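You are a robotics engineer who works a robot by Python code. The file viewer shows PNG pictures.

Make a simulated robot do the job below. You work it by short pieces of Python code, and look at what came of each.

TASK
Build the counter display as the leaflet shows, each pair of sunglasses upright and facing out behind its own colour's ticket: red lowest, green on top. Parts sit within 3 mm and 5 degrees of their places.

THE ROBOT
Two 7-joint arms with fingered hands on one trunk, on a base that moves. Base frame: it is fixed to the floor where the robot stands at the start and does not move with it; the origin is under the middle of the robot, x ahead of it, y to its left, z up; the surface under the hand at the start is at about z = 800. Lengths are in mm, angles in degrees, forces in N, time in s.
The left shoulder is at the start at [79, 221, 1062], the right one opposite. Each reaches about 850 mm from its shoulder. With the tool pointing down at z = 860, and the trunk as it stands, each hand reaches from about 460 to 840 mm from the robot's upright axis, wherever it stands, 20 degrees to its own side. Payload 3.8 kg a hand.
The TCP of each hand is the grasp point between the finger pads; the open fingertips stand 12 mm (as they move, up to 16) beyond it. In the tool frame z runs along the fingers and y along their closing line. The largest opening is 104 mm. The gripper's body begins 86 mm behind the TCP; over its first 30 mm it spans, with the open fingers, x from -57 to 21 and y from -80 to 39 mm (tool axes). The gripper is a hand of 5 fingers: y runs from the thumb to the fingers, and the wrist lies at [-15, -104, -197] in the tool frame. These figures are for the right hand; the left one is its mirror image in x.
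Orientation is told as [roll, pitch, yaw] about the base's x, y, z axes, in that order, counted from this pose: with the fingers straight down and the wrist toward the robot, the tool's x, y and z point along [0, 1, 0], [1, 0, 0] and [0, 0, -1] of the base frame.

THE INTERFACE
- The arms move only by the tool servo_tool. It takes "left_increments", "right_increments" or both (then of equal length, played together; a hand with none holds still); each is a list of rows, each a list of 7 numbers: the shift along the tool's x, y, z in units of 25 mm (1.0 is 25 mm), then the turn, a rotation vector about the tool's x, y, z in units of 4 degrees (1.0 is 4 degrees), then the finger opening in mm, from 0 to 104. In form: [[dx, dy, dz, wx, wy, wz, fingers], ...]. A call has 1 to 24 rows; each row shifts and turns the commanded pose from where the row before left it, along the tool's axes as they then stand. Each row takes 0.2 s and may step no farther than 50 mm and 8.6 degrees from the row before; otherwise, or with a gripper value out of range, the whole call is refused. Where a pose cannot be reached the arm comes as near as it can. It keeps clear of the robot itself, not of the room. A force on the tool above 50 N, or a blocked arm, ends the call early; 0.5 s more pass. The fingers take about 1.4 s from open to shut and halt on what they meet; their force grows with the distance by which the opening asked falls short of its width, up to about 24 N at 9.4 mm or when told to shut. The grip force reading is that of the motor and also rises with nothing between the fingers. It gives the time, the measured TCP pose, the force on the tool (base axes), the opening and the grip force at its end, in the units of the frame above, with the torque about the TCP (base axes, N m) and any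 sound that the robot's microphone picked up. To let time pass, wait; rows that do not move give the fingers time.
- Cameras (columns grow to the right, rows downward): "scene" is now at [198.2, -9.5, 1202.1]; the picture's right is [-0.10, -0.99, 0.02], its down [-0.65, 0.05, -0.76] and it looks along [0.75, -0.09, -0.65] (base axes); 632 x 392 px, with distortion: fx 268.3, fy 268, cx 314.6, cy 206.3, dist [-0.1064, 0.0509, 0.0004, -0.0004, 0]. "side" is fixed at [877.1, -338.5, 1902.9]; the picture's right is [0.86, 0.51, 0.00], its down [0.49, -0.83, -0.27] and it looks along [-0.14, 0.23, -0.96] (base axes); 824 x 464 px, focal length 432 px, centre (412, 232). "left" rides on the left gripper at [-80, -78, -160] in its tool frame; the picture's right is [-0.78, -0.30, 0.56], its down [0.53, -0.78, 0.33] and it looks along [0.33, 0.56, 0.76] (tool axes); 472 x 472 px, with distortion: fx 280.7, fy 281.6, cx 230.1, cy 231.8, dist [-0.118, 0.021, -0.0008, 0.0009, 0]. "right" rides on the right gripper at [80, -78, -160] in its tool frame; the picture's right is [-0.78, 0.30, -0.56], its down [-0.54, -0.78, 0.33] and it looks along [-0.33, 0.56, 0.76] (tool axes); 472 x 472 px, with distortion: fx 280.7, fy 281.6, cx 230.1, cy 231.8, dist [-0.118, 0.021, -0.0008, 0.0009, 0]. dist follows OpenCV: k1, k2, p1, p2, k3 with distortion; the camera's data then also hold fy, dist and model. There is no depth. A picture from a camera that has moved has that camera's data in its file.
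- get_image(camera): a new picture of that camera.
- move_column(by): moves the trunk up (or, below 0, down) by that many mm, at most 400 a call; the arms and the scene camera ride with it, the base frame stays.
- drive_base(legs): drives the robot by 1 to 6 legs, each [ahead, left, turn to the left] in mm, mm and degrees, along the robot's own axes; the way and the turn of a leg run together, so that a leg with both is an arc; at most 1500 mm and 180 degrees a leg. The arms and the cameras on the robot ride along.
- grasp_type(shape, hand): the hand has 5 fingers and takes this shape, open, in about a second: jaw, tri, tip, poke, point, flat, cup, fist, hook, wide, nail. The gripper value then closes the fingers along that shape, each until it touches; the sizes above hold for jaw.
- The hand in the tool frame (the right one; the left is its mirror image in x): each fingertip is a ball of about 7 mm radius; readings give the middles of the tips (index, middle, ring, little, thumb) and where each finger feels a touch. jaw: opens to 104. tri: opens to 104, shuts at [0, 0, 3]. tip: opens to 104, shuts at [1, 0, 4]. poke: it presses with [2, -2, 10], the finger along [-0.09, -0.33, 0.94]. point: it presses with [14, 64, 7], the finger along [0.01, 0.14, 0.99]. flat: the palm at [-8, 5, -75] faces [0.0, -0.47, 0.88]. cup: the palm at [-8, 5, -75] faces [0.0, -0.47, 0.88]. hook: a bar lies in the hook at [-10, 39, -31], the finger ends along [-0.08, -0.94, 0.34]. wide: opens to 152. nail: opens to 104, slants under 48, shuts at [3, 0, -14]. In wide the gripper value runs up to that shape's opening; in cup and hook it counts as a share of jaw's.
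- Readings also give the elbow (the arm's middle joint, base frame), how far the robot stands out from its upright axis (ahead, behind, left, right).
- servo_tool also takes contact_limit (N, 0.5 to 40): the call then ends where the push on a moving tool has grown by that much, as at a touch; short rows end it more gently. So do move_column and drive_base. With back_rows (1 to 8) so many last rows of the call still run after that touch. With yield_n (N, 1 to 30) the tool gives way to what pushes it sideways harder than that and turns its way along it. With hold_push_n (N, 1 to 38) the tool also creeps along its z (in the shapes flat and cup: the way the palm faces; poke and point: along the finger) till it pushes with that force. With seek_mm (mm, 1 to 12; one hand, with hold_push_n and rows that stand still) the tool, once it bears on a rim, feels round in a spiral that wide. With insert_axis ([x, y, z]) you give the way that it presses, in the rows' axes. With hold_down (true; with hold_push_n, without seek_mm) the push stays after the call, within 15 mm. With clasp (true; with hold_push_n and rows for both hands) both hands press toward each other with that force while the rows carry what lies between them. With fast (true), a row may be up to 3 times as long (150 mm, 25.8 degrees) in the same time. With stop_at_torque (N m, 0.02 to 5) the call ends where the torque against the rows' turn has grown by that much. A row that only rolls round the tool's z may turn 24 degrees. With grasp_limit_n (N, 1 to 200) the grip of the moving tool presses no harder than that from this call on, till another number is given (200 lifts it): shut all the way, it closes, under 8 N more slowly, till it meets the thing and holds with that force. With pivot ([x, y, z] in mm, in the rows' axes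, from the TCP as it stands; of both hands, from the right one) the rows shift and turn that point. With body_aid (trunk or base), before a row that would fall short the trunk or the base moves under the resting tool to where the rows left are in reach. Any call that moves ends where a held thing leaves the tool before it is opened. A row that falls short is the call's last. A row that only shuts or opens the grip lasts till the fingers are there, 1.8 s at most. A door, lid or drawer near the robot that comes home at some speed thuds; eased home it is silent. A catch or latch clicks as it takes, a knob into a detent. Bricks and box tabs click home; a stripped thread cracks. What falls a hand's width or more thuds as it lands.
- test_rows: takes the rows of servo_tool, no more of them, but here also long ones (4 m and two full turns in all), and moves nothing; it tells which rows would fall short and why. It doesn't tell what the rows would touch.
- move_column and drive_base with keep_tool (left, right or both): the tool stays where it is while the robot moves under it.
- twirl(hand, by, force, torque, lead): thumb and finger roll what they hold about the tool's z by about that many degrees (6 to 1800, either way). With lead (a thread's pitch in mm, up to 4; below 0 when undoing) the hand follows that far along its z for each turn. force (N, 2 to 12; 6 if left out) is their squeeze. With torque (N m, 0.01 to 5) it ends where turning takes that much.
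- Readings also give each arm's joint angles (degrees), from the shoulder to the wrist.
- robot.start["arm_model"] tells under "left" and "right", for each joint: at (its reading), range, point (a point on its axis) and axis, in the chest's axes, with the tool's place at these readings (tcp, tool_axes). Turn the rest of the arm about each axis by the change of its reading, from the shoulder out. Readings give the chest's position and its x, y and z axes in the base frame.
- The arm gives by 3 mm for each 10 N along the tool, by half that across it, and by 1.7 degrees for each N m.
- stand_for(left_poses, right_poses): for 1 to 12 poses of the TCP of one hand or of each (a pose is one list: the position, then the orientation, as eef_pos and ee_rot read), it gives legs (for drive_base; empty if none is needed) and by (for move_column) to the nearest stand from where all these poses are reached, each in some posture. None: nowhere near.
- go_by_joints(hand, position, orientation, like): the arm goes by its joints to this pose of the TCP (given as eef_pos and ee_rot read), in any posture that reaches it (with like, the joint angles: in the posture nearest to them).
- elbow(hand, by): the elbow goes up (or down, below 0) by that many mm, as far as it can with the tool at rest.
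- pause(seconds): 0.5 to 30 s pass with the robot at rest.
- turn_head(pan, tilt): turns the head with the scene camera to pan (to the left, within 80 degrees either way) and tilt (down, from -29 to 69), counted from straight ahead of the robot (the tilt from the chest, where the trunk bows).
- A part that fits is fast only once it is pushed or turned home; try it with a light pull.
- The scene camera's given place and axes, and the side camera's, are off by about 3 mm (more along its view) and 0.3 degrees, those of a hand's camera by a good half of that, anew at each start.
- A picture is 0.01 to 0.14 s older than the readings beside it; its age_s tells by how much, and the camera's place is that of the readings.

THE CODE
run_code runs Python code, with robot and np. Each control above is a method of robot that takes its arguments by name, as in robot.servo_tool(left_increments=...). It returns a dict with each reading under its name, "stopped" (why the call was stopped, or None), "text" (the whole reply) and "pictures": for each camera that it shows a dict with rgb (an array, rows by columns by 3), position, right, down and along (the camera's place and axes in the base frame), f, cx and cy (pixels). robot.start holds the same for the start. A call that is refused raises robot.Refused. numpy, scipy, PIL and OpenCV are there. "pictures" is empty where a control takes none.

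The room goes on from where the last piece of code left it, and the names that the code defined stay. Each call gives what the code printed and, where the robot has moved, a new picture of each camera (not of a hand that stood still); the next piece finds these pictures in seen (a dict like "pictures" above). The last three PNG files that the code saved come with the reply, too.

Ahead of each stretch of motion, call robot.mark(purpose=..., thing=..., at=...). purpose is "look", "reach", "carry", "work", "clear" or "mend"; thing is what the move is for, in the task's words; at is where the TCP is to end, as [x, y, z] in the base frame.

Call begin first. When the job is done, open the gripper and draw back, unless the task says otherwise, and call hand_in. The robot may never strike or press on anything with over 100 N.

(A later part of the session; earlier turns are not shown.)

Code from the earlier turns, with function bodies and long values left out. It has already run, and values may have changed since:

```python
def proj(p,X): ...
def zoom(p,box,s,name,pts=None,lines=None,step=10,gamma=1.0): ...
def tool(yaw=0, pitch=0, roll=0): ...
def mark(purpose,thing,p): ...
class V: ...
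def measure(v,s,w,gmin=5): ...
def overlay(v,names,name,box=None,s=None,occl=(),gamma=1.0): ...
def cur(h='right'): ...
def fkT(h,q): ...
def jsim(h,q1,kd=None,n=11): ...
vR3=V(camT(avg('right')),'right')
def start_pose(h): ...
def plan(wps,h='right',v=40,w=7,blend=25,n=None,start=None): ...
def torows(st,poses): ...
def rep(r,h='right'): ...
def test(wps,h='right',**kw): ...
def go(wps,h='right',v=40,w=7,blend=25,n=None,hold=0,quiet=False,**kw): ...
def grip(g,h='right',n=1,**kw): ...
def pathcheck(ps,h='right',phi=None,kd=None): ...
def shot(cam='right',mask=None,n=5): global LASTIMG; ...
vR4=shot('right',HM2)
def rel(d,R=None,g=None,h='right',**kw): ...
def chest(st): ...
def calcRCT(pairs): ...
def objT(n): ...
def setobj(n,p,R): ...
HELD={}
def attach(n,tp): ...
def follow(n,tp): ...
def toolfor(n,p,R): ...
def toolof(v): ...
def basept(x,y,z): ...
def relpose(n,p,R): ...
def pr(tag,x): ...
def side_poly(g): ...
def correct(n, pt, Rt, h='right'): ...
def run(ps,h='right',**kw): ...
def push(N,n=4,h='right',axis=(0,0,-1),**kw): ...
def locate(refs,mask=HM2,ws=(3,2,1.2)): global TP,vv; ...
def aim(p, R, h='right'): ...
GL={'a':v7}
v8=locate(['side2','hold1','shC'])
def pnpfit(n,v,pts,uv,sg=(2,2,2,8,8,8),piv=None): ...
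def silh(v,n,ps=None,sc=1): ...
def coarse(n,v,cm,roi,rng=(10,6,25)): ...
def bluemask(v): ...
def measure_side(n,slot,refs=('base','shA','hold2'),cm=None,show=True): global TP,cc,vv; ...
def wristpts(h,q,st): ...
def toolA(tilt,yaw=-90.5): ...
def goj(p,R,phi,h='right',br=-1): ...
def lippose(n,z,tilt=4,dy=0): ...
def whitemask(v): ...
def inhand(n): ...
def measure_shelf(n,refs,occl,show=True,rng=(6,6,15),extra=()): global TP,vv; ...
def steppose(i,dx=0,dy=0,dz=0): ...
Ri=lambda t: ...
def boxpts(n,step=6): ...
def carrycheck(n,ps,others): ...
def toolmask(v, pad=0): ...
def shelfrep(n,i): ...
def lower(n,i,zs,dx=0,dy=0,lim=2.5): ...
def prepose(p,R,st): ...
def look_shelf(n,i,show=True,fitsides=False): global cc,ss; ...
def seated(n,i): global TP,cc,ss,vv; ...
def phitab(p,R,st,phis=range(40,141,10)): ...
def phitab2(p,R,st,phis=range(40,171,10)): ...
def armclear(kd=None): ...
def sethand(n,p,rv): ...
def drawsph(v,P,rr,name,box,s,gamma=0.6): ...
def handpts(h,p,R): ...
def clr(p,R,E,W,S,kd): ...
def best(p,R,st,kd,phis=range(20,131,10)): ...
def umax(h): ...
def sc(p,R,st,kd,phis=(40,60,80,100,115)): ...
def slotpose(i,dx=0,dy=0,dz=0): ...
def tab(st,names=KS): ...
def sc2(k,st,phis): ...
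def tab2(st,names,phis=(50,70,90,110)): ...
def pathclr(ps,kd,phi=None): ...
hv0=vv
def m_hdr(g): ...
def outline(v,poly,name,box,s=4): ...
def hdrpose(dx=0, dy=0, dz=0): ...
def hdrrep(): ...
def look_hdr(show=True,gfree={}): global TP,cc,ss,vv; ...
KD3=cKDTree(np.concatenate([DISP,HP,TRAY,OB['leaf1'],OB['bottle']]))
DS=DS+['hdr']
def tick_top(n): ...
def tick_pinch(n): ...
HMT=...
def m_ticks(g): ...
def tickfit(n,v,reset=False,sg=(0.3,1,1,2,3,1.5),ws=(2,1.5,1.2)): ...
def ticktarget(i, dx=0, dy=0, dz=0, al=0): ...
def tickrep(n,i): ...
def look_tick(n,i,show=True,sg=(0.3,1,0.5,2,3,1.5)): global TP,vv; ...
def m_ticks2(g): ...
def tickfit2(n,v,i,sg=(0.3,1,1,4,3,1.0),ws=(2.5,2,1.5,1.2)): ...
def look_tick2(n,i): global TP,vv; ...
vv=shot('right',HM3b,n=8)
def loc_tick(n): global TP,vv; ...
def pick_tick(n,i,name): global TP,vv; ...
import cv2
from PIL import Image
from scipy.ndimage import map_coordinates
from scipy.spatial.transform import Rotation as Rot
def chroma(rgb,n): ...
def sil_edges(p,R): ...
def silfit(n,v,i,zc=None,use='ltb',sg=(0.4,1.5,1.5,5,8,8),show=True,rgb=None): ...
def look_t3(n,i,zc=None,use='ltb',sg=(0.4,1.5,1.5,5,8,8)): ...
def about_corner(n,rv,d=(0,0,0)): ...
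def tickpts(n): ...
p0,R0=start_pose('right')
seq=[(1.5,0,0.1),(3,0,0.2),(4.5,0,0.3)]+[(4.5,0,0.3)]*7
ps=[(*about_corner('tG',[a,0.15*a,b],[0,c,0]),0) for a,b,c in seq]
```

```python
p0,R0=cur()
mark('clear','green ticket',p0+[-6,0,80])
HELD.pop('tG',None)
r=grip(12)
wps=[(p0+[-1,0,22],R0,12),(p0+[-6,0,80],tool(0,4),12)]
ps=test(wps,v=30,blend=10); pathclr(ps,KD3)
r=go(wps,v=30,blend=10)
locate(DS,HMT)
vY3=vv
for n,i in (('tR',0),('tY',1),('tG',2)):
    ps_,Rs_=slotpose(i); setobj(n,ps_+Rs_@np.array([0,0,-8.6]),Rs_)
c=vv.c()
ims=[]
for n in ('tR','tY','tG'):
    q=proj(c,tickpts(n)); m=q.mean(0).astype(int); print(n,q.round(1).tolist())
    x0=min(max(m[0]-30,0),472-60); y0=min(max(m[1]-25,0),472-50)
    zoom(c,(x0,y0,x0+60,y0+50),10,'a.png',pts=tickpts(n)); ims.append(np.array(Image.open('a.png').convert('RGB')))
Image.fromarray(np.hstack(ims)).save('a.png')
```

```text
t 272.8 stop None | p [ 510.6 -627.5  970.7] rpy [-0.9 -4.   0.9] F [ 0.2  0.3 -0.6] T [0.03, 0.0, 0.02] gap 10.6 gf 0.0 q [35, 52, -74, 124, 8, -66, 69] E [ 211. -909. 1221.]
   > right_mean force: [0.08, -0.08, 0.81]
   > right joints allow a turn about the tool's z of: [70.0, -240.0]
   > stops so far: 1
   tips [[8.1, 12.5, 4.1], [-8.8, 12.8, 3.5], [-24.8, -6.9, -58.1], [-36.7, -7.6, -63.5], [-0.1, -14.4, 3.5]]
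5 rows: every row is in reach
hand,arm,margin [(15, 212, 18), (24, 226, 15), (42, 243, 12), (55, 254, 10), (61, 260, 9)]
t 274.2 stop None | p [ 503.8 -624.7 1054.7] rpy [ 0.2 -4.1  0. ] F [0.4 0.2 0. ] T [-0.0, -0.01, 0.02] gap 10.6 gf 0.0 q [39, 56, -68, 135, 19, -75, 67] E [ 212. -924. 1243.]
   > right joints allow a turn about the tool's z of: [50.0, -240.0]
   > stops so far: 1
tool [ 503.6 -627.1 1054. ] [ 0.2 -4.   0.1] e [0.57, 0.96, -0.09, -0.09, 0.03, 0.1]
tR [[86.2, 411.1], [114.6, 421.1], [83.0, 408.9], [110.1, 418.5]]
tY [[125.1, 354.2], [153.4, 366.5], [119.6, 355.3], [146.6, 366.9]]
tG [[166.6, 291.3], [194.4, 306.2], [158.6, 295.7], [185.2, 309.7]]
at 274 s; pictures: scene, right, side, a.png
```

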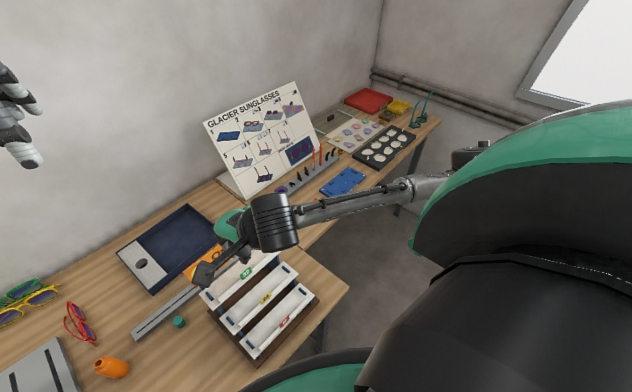

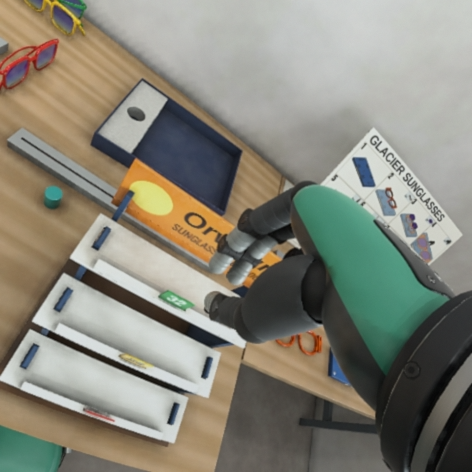

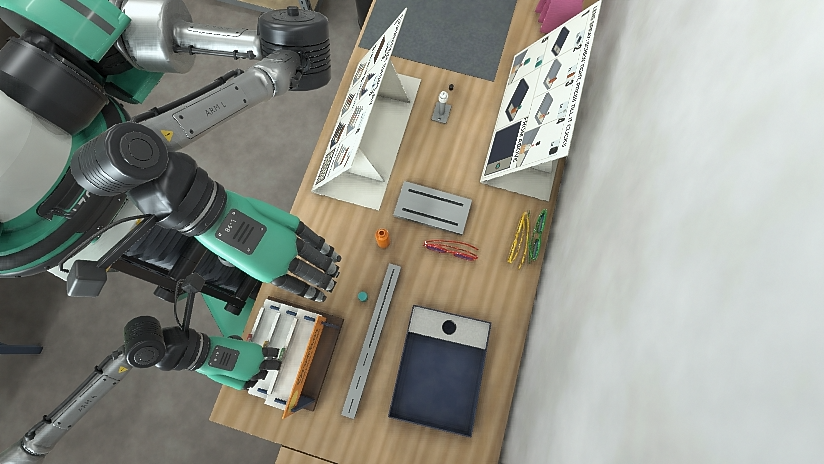

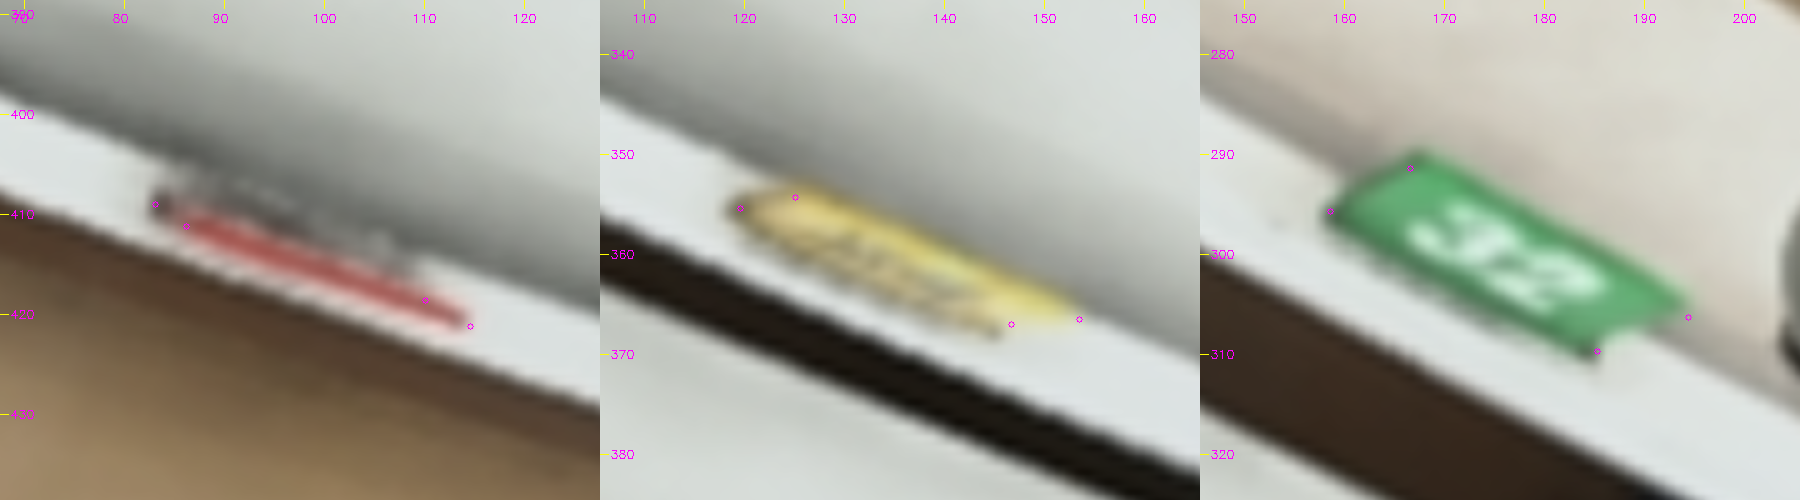

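```python
print({k:type(v) for k,v in GL.items()})
def cam(v): return v.c() if hasattr(v,'c') else v
def crop_at(v,X,half,s,gamma=1.0):
    c=cam(v); q=proj(c,np.array([X],float))[0]; H,W=c['rgb'].shape[:2]
    x0=int(min(max(q[0]-half[0],0),W-2*half[0])); y0=int(min(max(q[1]-half[1],0),H-2*half[1]))
    zoom(c,(x0,y0,x0+2*half[0],y0+2*half[1]),s,'t.png',gamma=gamma); return np.array(Image.open('t.png').convert('RGB'))
for k,v in GL.items():
    c=cam(v); print(k,np.array(c['position']).round(),np.array(c['along']).round(2), proj(c,np.array([[792,-265,825.],[965,-180,825]])).round().tolist())
ims=[crop_at(GL[k],[792,-265,825],(90,75),5) for k in 'defg']
Image.fromarray(np.vstack([np.hstack(ims[:2]),np.hstack(ims[2:])])).save('a.png')
import os; os.remove('t.png')
```

```text
{'a': <class 'V'>, 'b': <class 'V'>, 'c': <class 'V'>, 'd': <class 'V'>, 'e': <class 'V'>, 'f': <class 'V'>, 'g': <class 'V'>, 'h': <class 'V'>}
a [ 603. -221. 1121.] [ 0.6  0.6 -0.6] [[88.0, 419.0], [212.0, 385.0]]
b [ 813. -450. 1053.] [ 0.3  0.6 -0.7] [[130.0, 169.0], [273.0, 209.0]]
c [ 813. -379. 1052.] [ 0.3  0.6 -0.7] [[90.0, 220.0], [263.0, 249.0]]
d [ 814. -452.  985.] [ 0.3  0.6 -0.7] [[156.0, 121.0], [311.0, 182.0]]
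e [ 815. -448.  971.] [ 0.3  0.6 -0.7] [[160.0, 111.0], [318.0, 178.0]]
f [ 815. -449. 1001.] [ 0.3  0.6 -0.7] [[147.0, 135.0], [300.0, 190.0]]
g [ 611. -289. 1192.] [ 0.6  0.5 -0.7] [[167.0, 365.0], [258.0, 315.0]]
h [ 589. -384. 1065.] [ 0.6 -0.3 -0.8] [[61.0, 86.0], [92.0, -18.0]]
at 274 s; pictures: a.png
```

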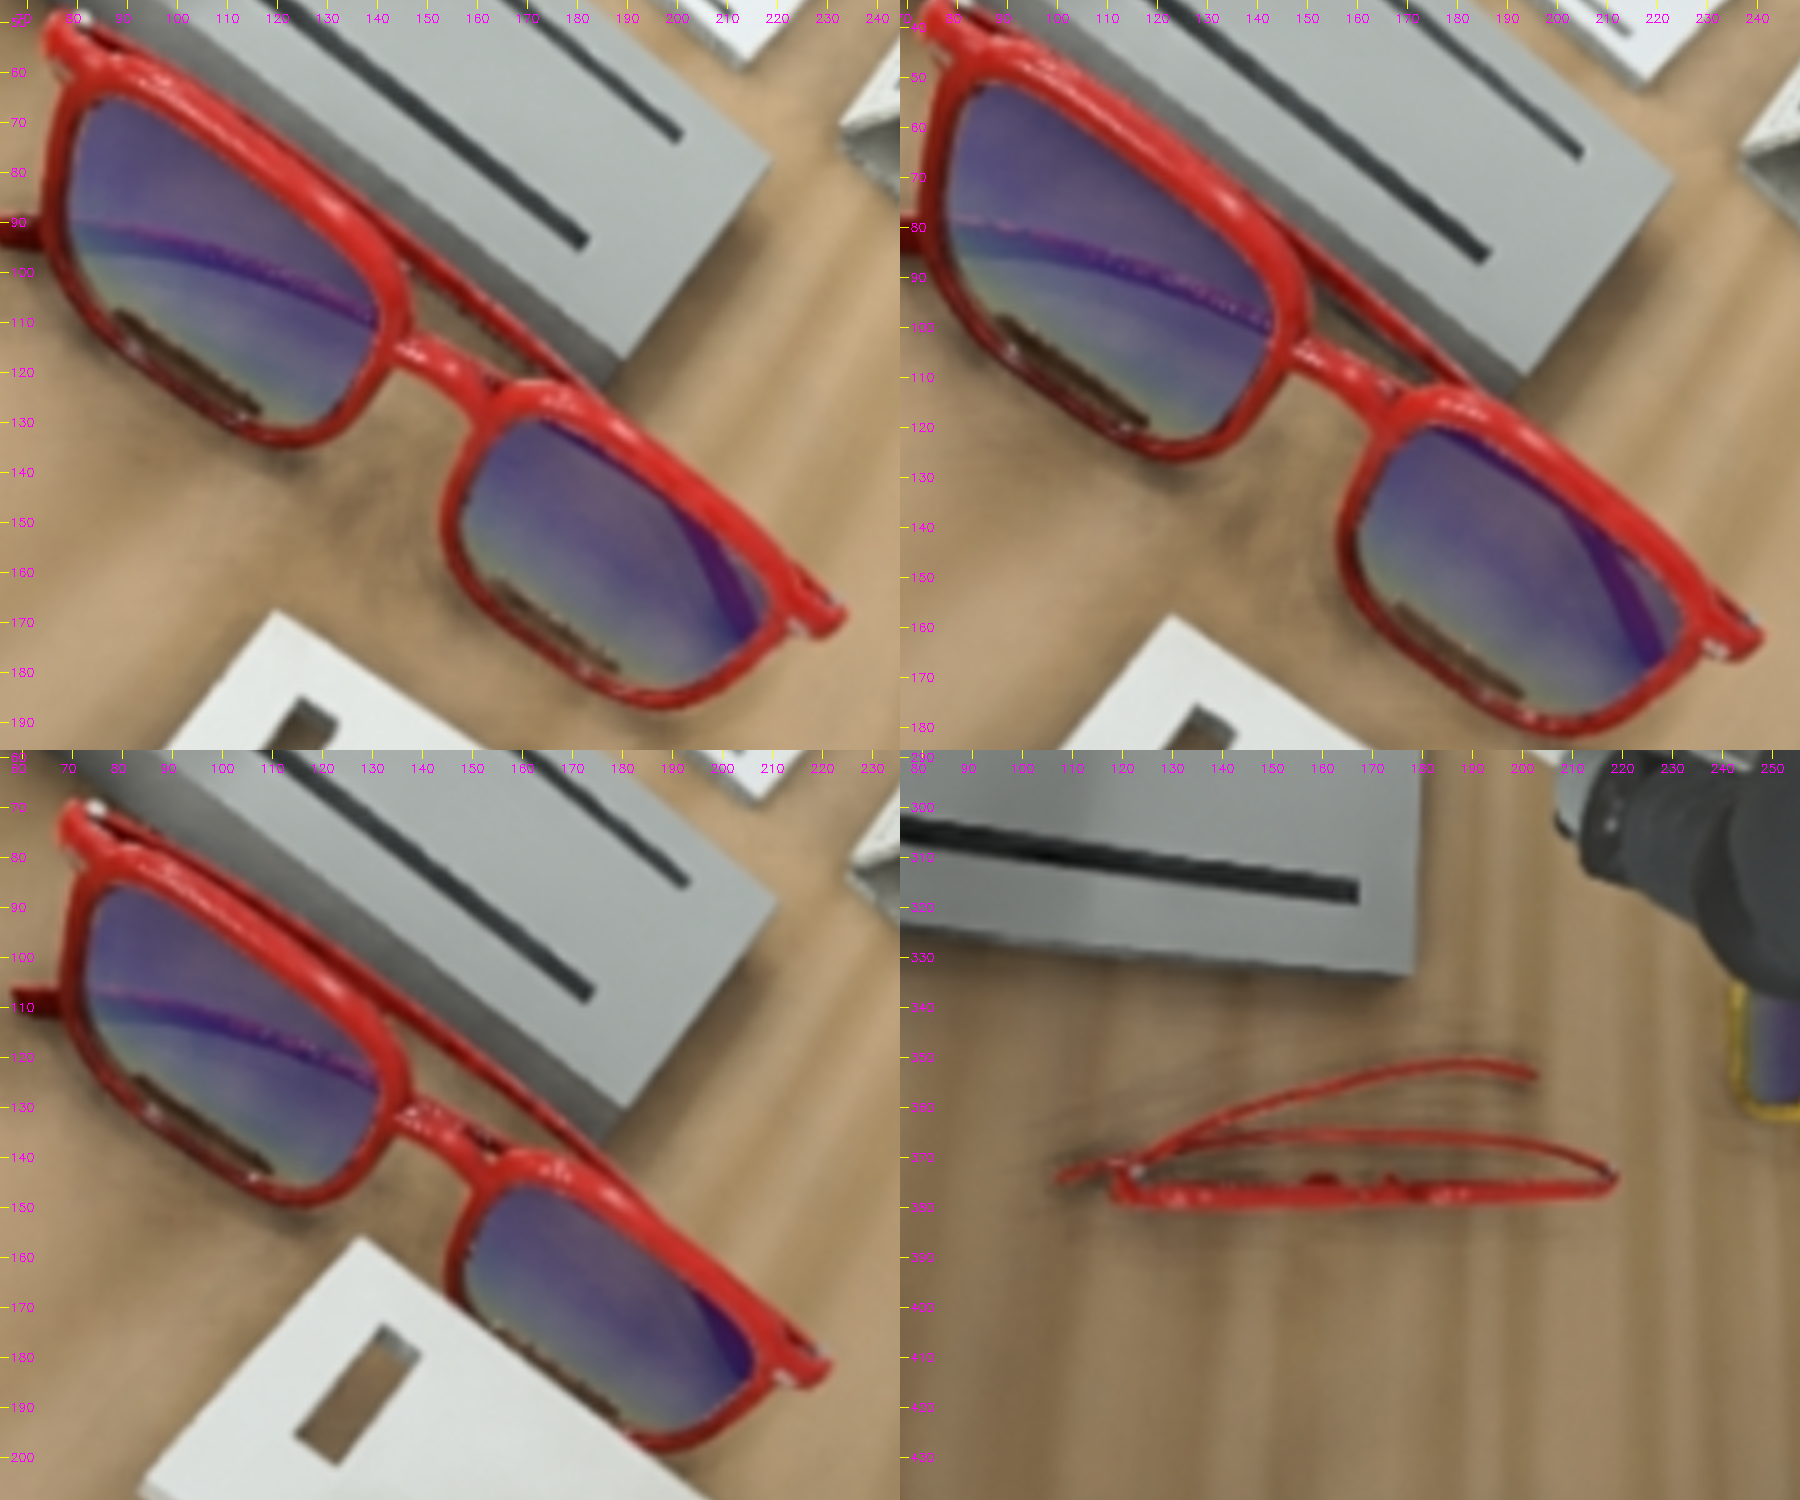

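```python
sd=shot('side',None,8); sc=shot('scene',None,8)
for nm,v in (('hv0',hv0),('v8',v8),('vR3',vR3),('vR4',vR4),('sd',sd),('sc',sc),('vY3',vY3)):
    c=cam(v); print(nm,np.array(c['position']).round(),np.array(c['along']).round(2), proj(c,np.array([[792,-265,825.],[965,-180,825]])).round().tolist())
ims=[crop_at(GL['h'],[792,-265,825],(60,50),7),crop_at(hv0,[792,-265,825],(60,50),7),crop_at(sd,[792,-260,825],(42,35),10),crop_at(GL['c'],[792,-265,825],(84,70),5)]
print([i.shape for i in ims])
Image.fromarray(np.vstack([np.hstack(ims[:2]),np.hstack(ims[2:])])).save('a.png')
ims=[crop_at(GL[k],[975,-175,825],(60,50),7) for k in 'bdg']+[crop_at(sd,[975,-170,825],(42,35),10)]
Image.fromarray(np.vstack([np.hstack(ims[:2]),np.hstack(ims[2:])])).save('b.png')
os.remove('t.png')
```

```text
hv0 [ 589. -382. 1035.] [ 0.6 -0.3 -0.8] [[67.0, 65.0], [98.0, -38.0]]
v8 [ 622. -223. 1053.] [ 0.6  0.6 -0.6] [[107.0, 435.0], [242.0, 389.0]]
vR3 [ 673. -284. 1247.] [ 0.3  0.6 -0.8] [[131.0, 368.0], [243.0, 355.0]]
vR4 [ 621. -279. 1056.] [ 0.6  0.6 -0.6] [[135.0, 369.0], [252.0, 348.0]]
sd [ 771. -539. 1905.] [-0.1  0.2 -1. ] [[451.0, 246.0], [524.0, 235.0]]
sc [ 208. -518. 1510.] [ 0.4 -0.5 -0.7] [[76.0, 326.0], [15.0, 307.0]]
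vY3 [ 413. -546. 1211.] [ 0.6 -0.3 -0.7] [[23.0, 58.0], [47.0, -0.0]]
[(700, 840, 3), (700, 840, 3), (700, 840, 3), (700, 840, 3)]
at 274 s; pictures: a.png, b.png
```

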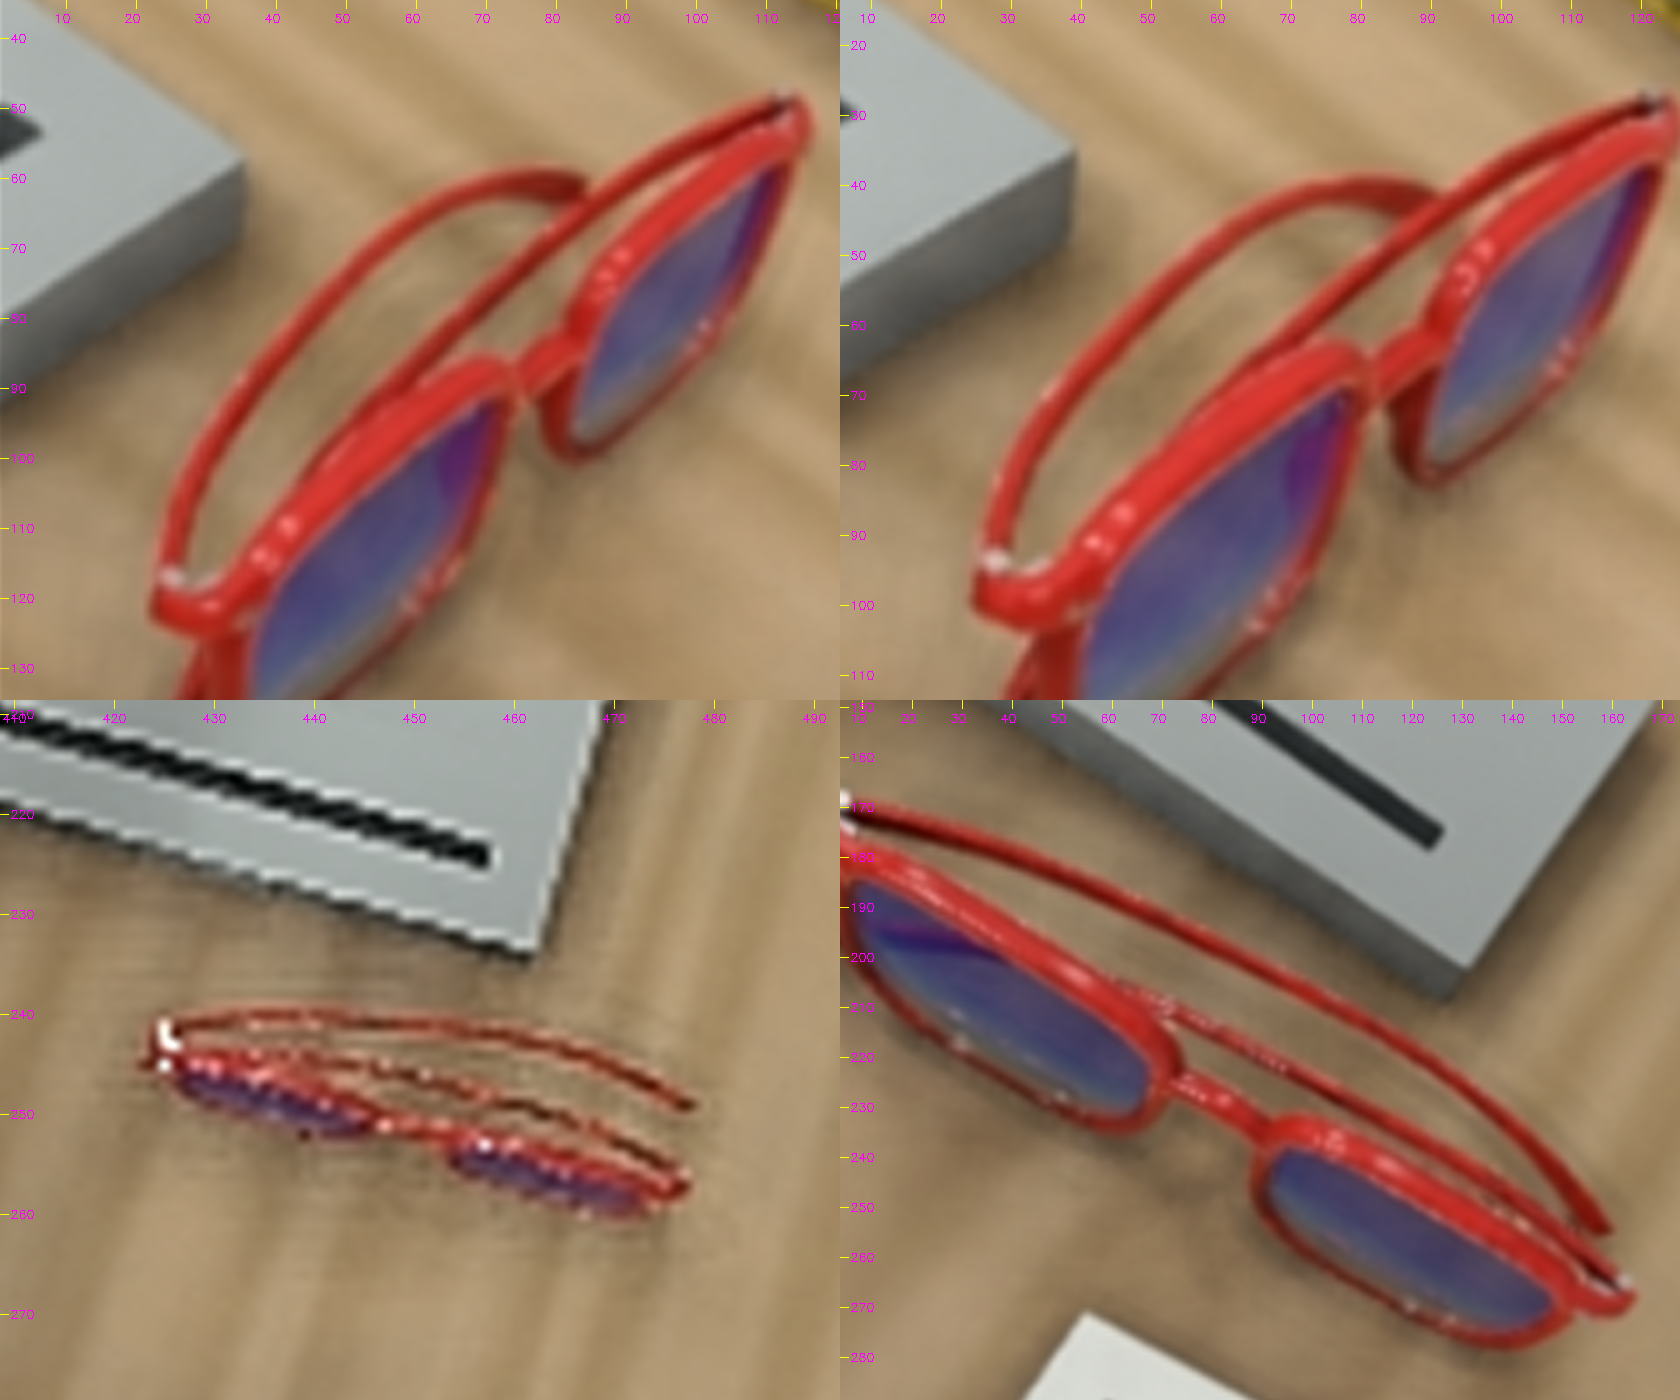

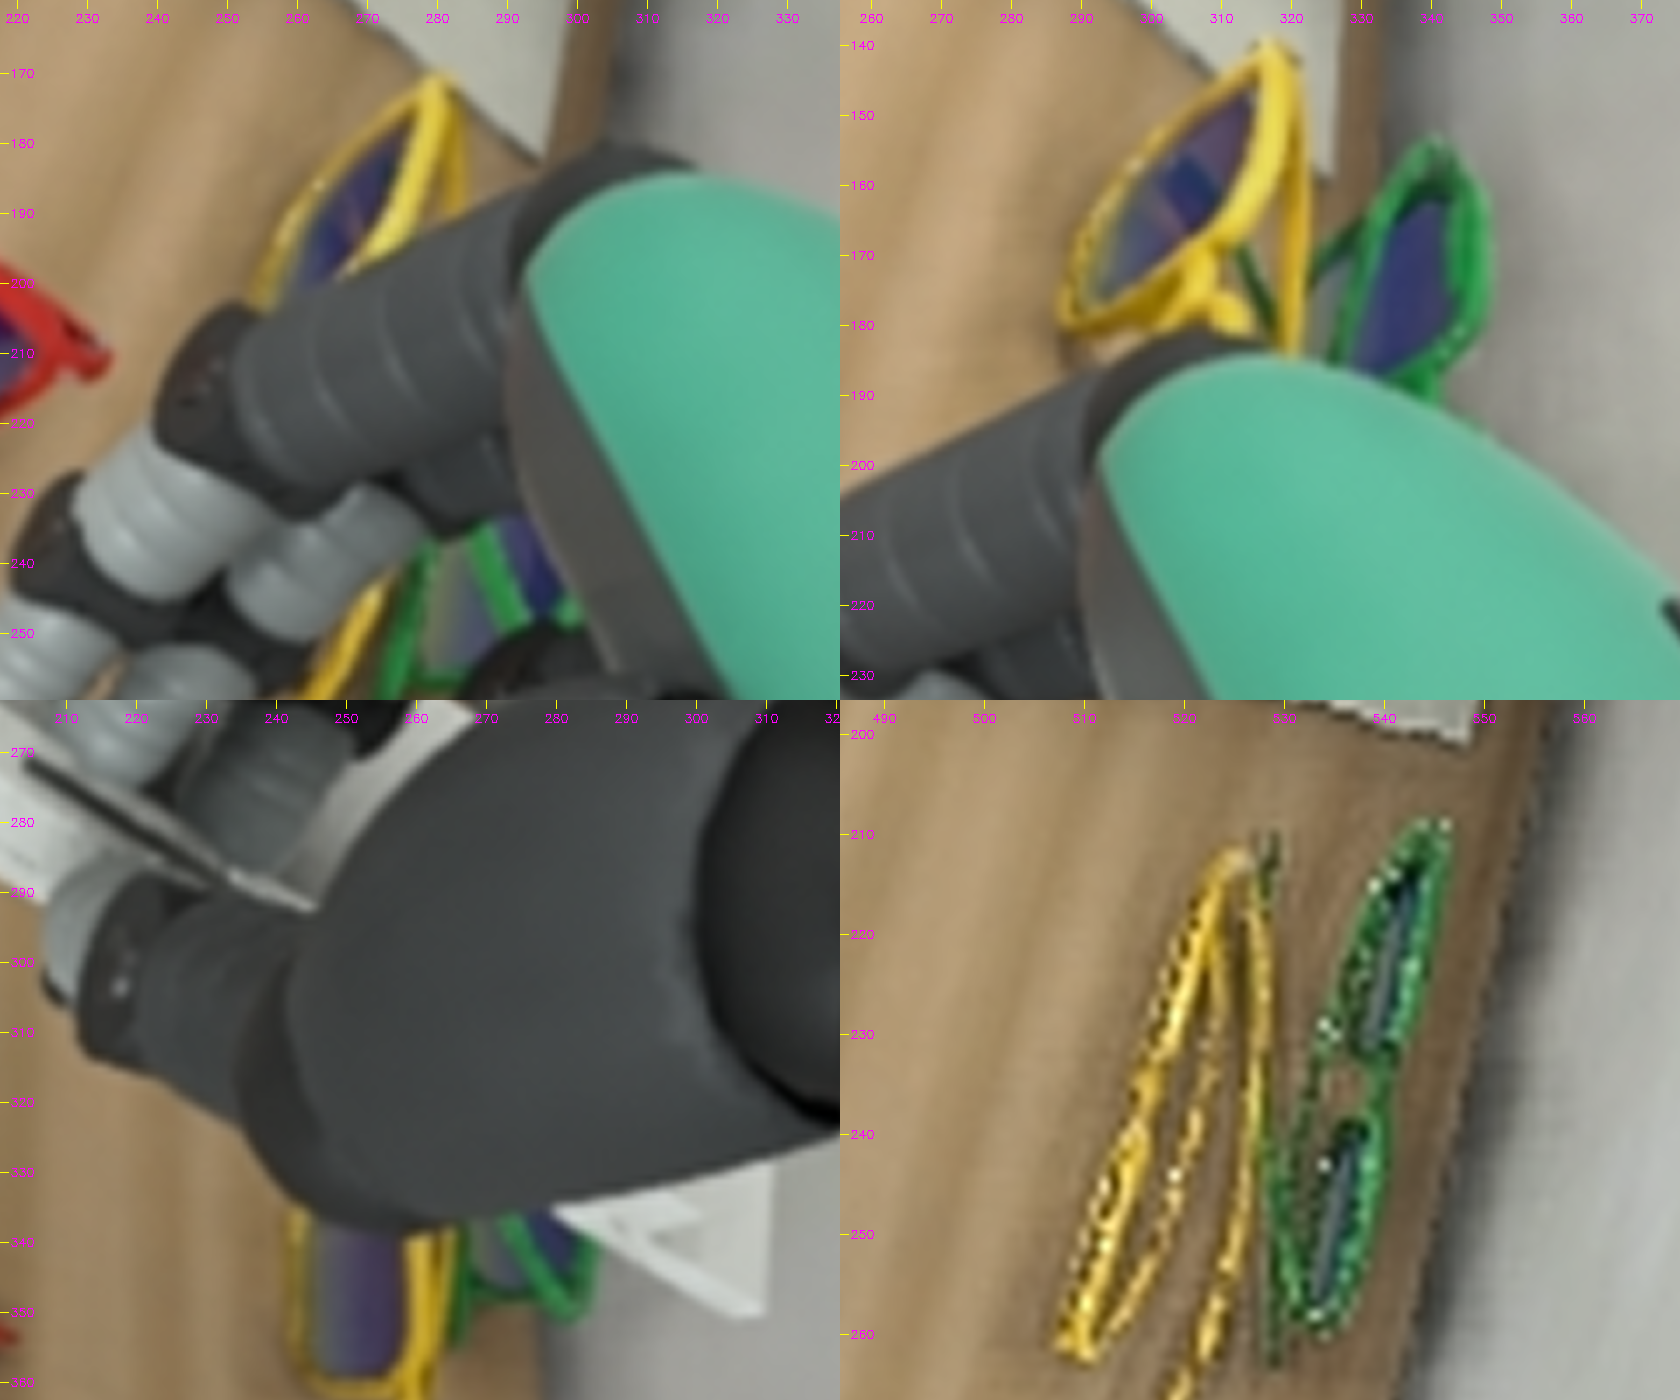

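```python
from scipy.ndimage import maximum_filter, gaussian_filter
def redness(rgb):
    im=rgb.astype(float); return (im[...,0]-im[...,1])/(im[...,0]+im[...,1]+15)
U,Vv,Z=np.meshgrid(np.arange(700,886,1.),np.arange(-295,-215,1.),np.arange(801,858,1.),indexing='ij')
P=np.c_[U.ravel(),Vv.ravel(),Z.ravel()]
scs={}
for nm,v in (('c',GL['c']),('b',GL['b']),('d',GL['d']),('g',GL['g']),('h',GL['h']),('hv0',hv0),('sd',sd)):
    c=cam(v); im=c['rgb'].astype(float); rd=np.clip((redness(c['rgb'])-0.14)/0.25,0,1)
    lens=(im[...,2]>im[...,1]+3)&(im.mean(2)<150)
    m=np.maximum(maximum_filter(rd,3 if nm!='sd' else 2)*0.6+rd*0.4,0.6*lens*(nm!='sd'))
    q=proj(c,P); H,W=rd.shape
    ok=(q[:,0]>0)&(q[:,0]<W-1)&(q[:,1]>0)&(q[:,1]<H-1)
    s=np.full(len(P),0.7); s[ok]=map_coordinates(m,[q[ok,1],q[ok,0]],order=1)
    scs[nm]=s
S=np.array([scs[k] for k in ('c','d','g','h','hv0','b')])
sc_=np.exp(np.log(S+0.03).mean(0)).reshape(U.shape)
def showproj(A,name,thr=0.3):
    s=8
    top=A.max(2).T[::-1]; fr=A.max(1).T[::-1]
    ims=[]
    for im,(ylo,yhi) in ((top,(-295,-216)),(fr,(801,857))):
        b=cv2.resize(np.clip((im-thr)/(1-thr)*255,0,255).astype(np.uint8),None,fx=s,fy=s,interpolation=cv2.INTER_NEAREST); b=np.dstack([b]*3).copy()
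        for u in range(700,886,10):
            x=int((u-700+.5)*s); cv2.line(b,(x,0),(x,b.shape[0]),(60,60,0),1); cv2.putText(b,str(u),(x-14,12),0,0.4,(255,0,255),1)
        for y in range(int(np.ceil(ylo/10)*10),yhi,10):
            yy=int((yhi-y+.5)*s); cv2.line(b,(0,yy),(b.shape[1],yy),(60,60,0),1); cv2.putText(b,str(y),(0,yy),0,0.4,(255,0,255),1)
        ims.append(b)
    Image.fromarray(np.vstack(ims)).save(name)
showproj(sc_,'a.png',0.4)
```

```text
at 274 s; pictures: a.png
```

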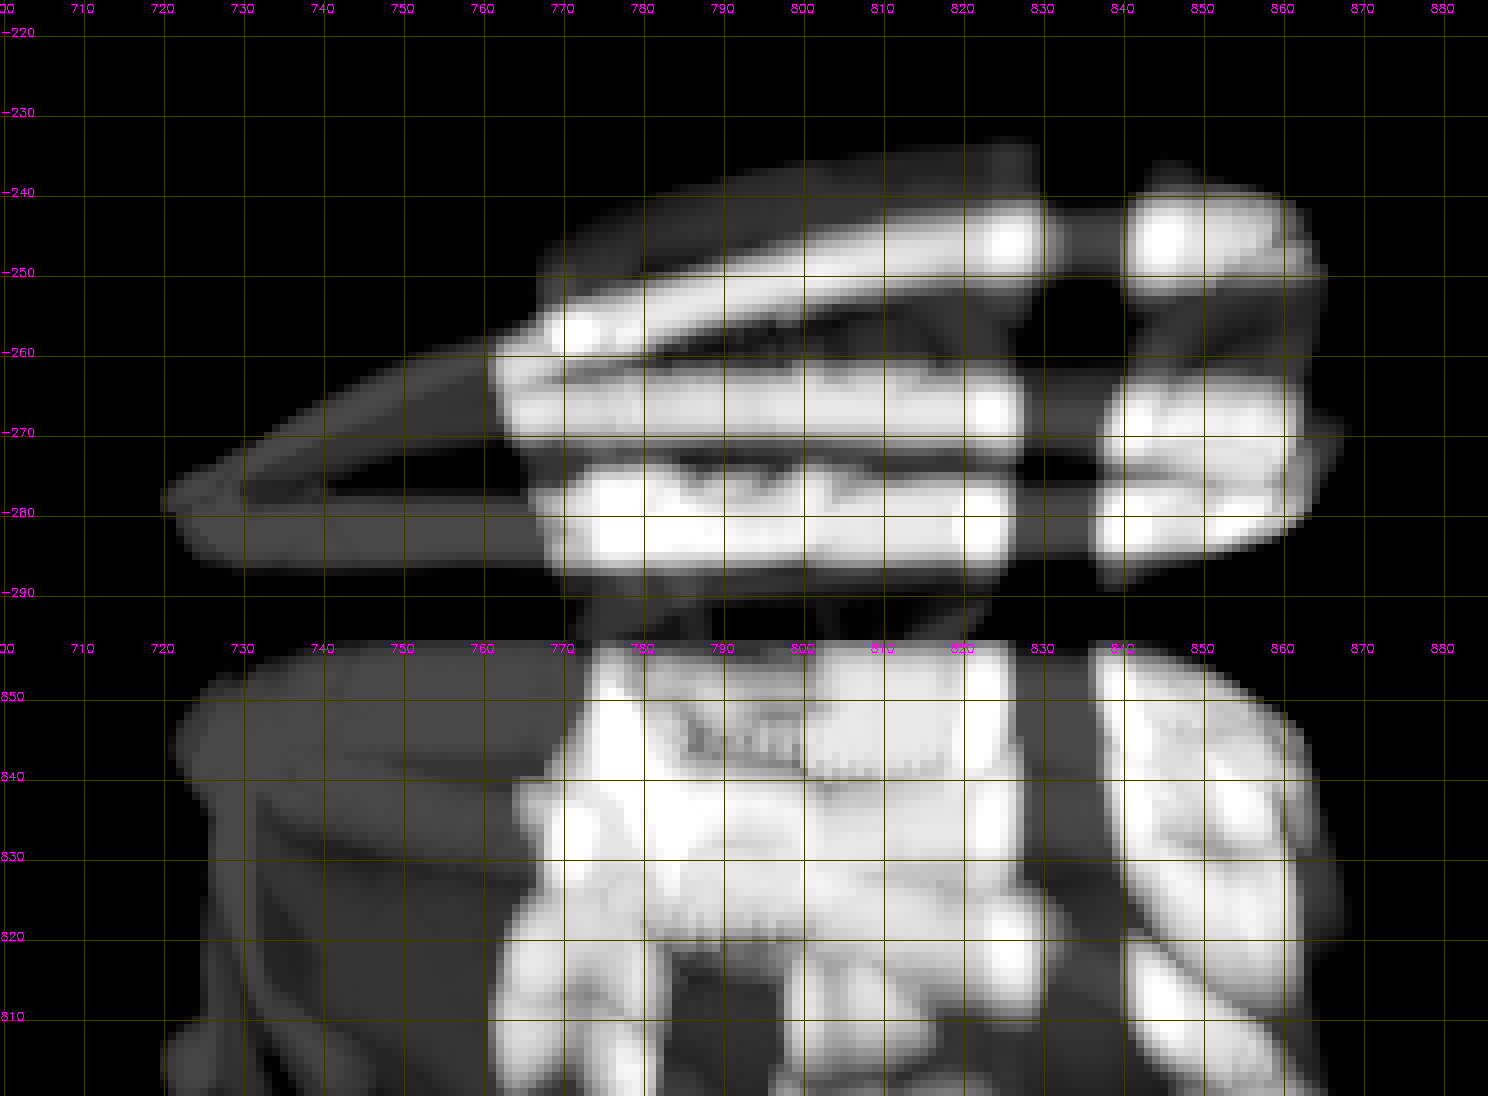

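```python
from scipy.interpolate import CubicSpline
Z0=801.9
GM=dict(yc=35.5,zc=25.,a=26.,b=22.,n=3.5,tl=0.,wr=0.,tp=0.05,zb=35.,hy=68.,hx=7.,hz=42.,
        ix=np.array([12,15,15,14,11,6.]),iz=np.array([41,38,32,24,14,3.]),iy=70.,
        ox=np.array([16,24,30,35,37,34.]),oz=np.array([41,38,32,24,14,3.]),oy=-68.)
def gcurves(m,ns=1):
    C={}
    th=np.linspace(0,2*np.pi,48*ns,endpoint=False)
    cs=np.sign(np.cos(th))*abs(np.cos(th))**(2/m['n']); sn=np.sign(np.sin(th))*abs(np.sin(th))**(2/m['n'])
    for nm,sg in (('L',1),('R',-1)):
        y=m['yc']+m['a']*cs*(1+m['tp']*sn); z=m['zc']+m['b']*sn
        C[nm]=np.c_[m['tl']*(z-m['zc'])+m['wr']*(y/60)**2,sg*y,z]
    y=np.linspace(-8,8,5*ns); C['B']=np.c_[0*y+m['tl']*(m['zb']-m['zc']),y,m['zb']+0*y]
    t=np.linspace(0,1,7); tt=np.linspace(0,1,40*ns)
    C['I']=np.c_[CubicSpline(t,np.r_[m['hx'],m['ix']])(tt),-m['hy']+(m['iy']+m['hy'])*tt,CubicSpline(t,np.r_[m['hz'],m['iz']])(tt)]
    C['O']=np.c_[CubicSpline(t,np.r_[m['hx'],m['ox']])(tt),m['hy']+(m['oy']-m['hy'])*tt,CubicSpline(t,np.r_[m['hz'],m['oz']])(tt)]
    return C
def gpose(x): # u,v,z,rx,ry,yaw
    return np.array(x[:3],float),Rot.from_euler('xyz',x[3:],degrees=True).as_matrix()
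GP={'gR':[792,-281.5,Z0,0,0,90.]}
def gdraw(v,x,m,half,s,col=(0,255,0),dq=(0,0),gamma=1.0,ctr=None):
    c=cam(v); p,R=gpose(x) if len(x)==6 else x; C=gcurves(m,2)
    q=proj(c,(p+R@np.array([15,0,25.]))[None])[0] if ctr is None else ctr; H,W=c['rgb'].shape[:2]
    x0=int(min(max(q[0]-half[0],0),W-2*half[0])); y0=int(min(max(q[1]-half[1],0),H-2*half[1]))
    cr=(255*(c['rgb'][y0:y0+2*half[1],x0:x0+2*half[0]]/255.)**gamma).astype(np.uint8)
    big=cv2.resize(cr,None,fx=s,fy=s,interpolation=cv2.INTER_CUBIC)
    for k,X in C.items():
        for a in proj(c,X@R.T+p)+np.array(dq): cv2.circle(big,(int((a[0]-x0+.5)*s),int((a[1]-y0+.5)*s)),2,col if k in 'LRB' else ((0,255,255) if k=='I' else (255,255,255)),-1)
    for xx in range((x0+9)//10*10,x0+2*half[0],20): cv2.putText(big,str(xx),(int((xx-x0+.5)*s)-12,12),0,0.4,(255,0,255),1)
    for yy in range((y0+9)//10*10,y0+2*half[1],20): cv2.putText(big,str(yy),(0,int((yy-y0+.5)*s)+4),0,0.4,(255,0,255),1)
    return big
def sheet(ims,name,nc=2):
    h=max(i.shape[0] for i in ims); w=max(i.shape[1] for i in ims)
    ims=[np.pad(i,((0,h-i.shape[0]),(0,w-i.shape[1]),(0,0))) for i in ims]
    while len(ims)%nc: ims.append(np.zeros_like(ims[0]))
    Image.fromarray(np.vstack([np.hstack(ims[k:k+nc]) for k in range(0,len(ims),nc)])).save(name)
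VW={'c':GL['c'],'d':GL['d'],'g':GL['g'],'h':GL['h'],'sd':sd,'vY3':vY3}
HS={'c':((100,70),4),'d':((100,80),4),'g':((66,46),6),'h':((66,52),6),'sd':((40,28),10),'vY3':((50,40),8)}
sheet([gdraw(VW[k],GP['gR'],GM,*HS[k]) for k in VW],'a.png')
```

```text
at 274 s; pictures: a.png
```

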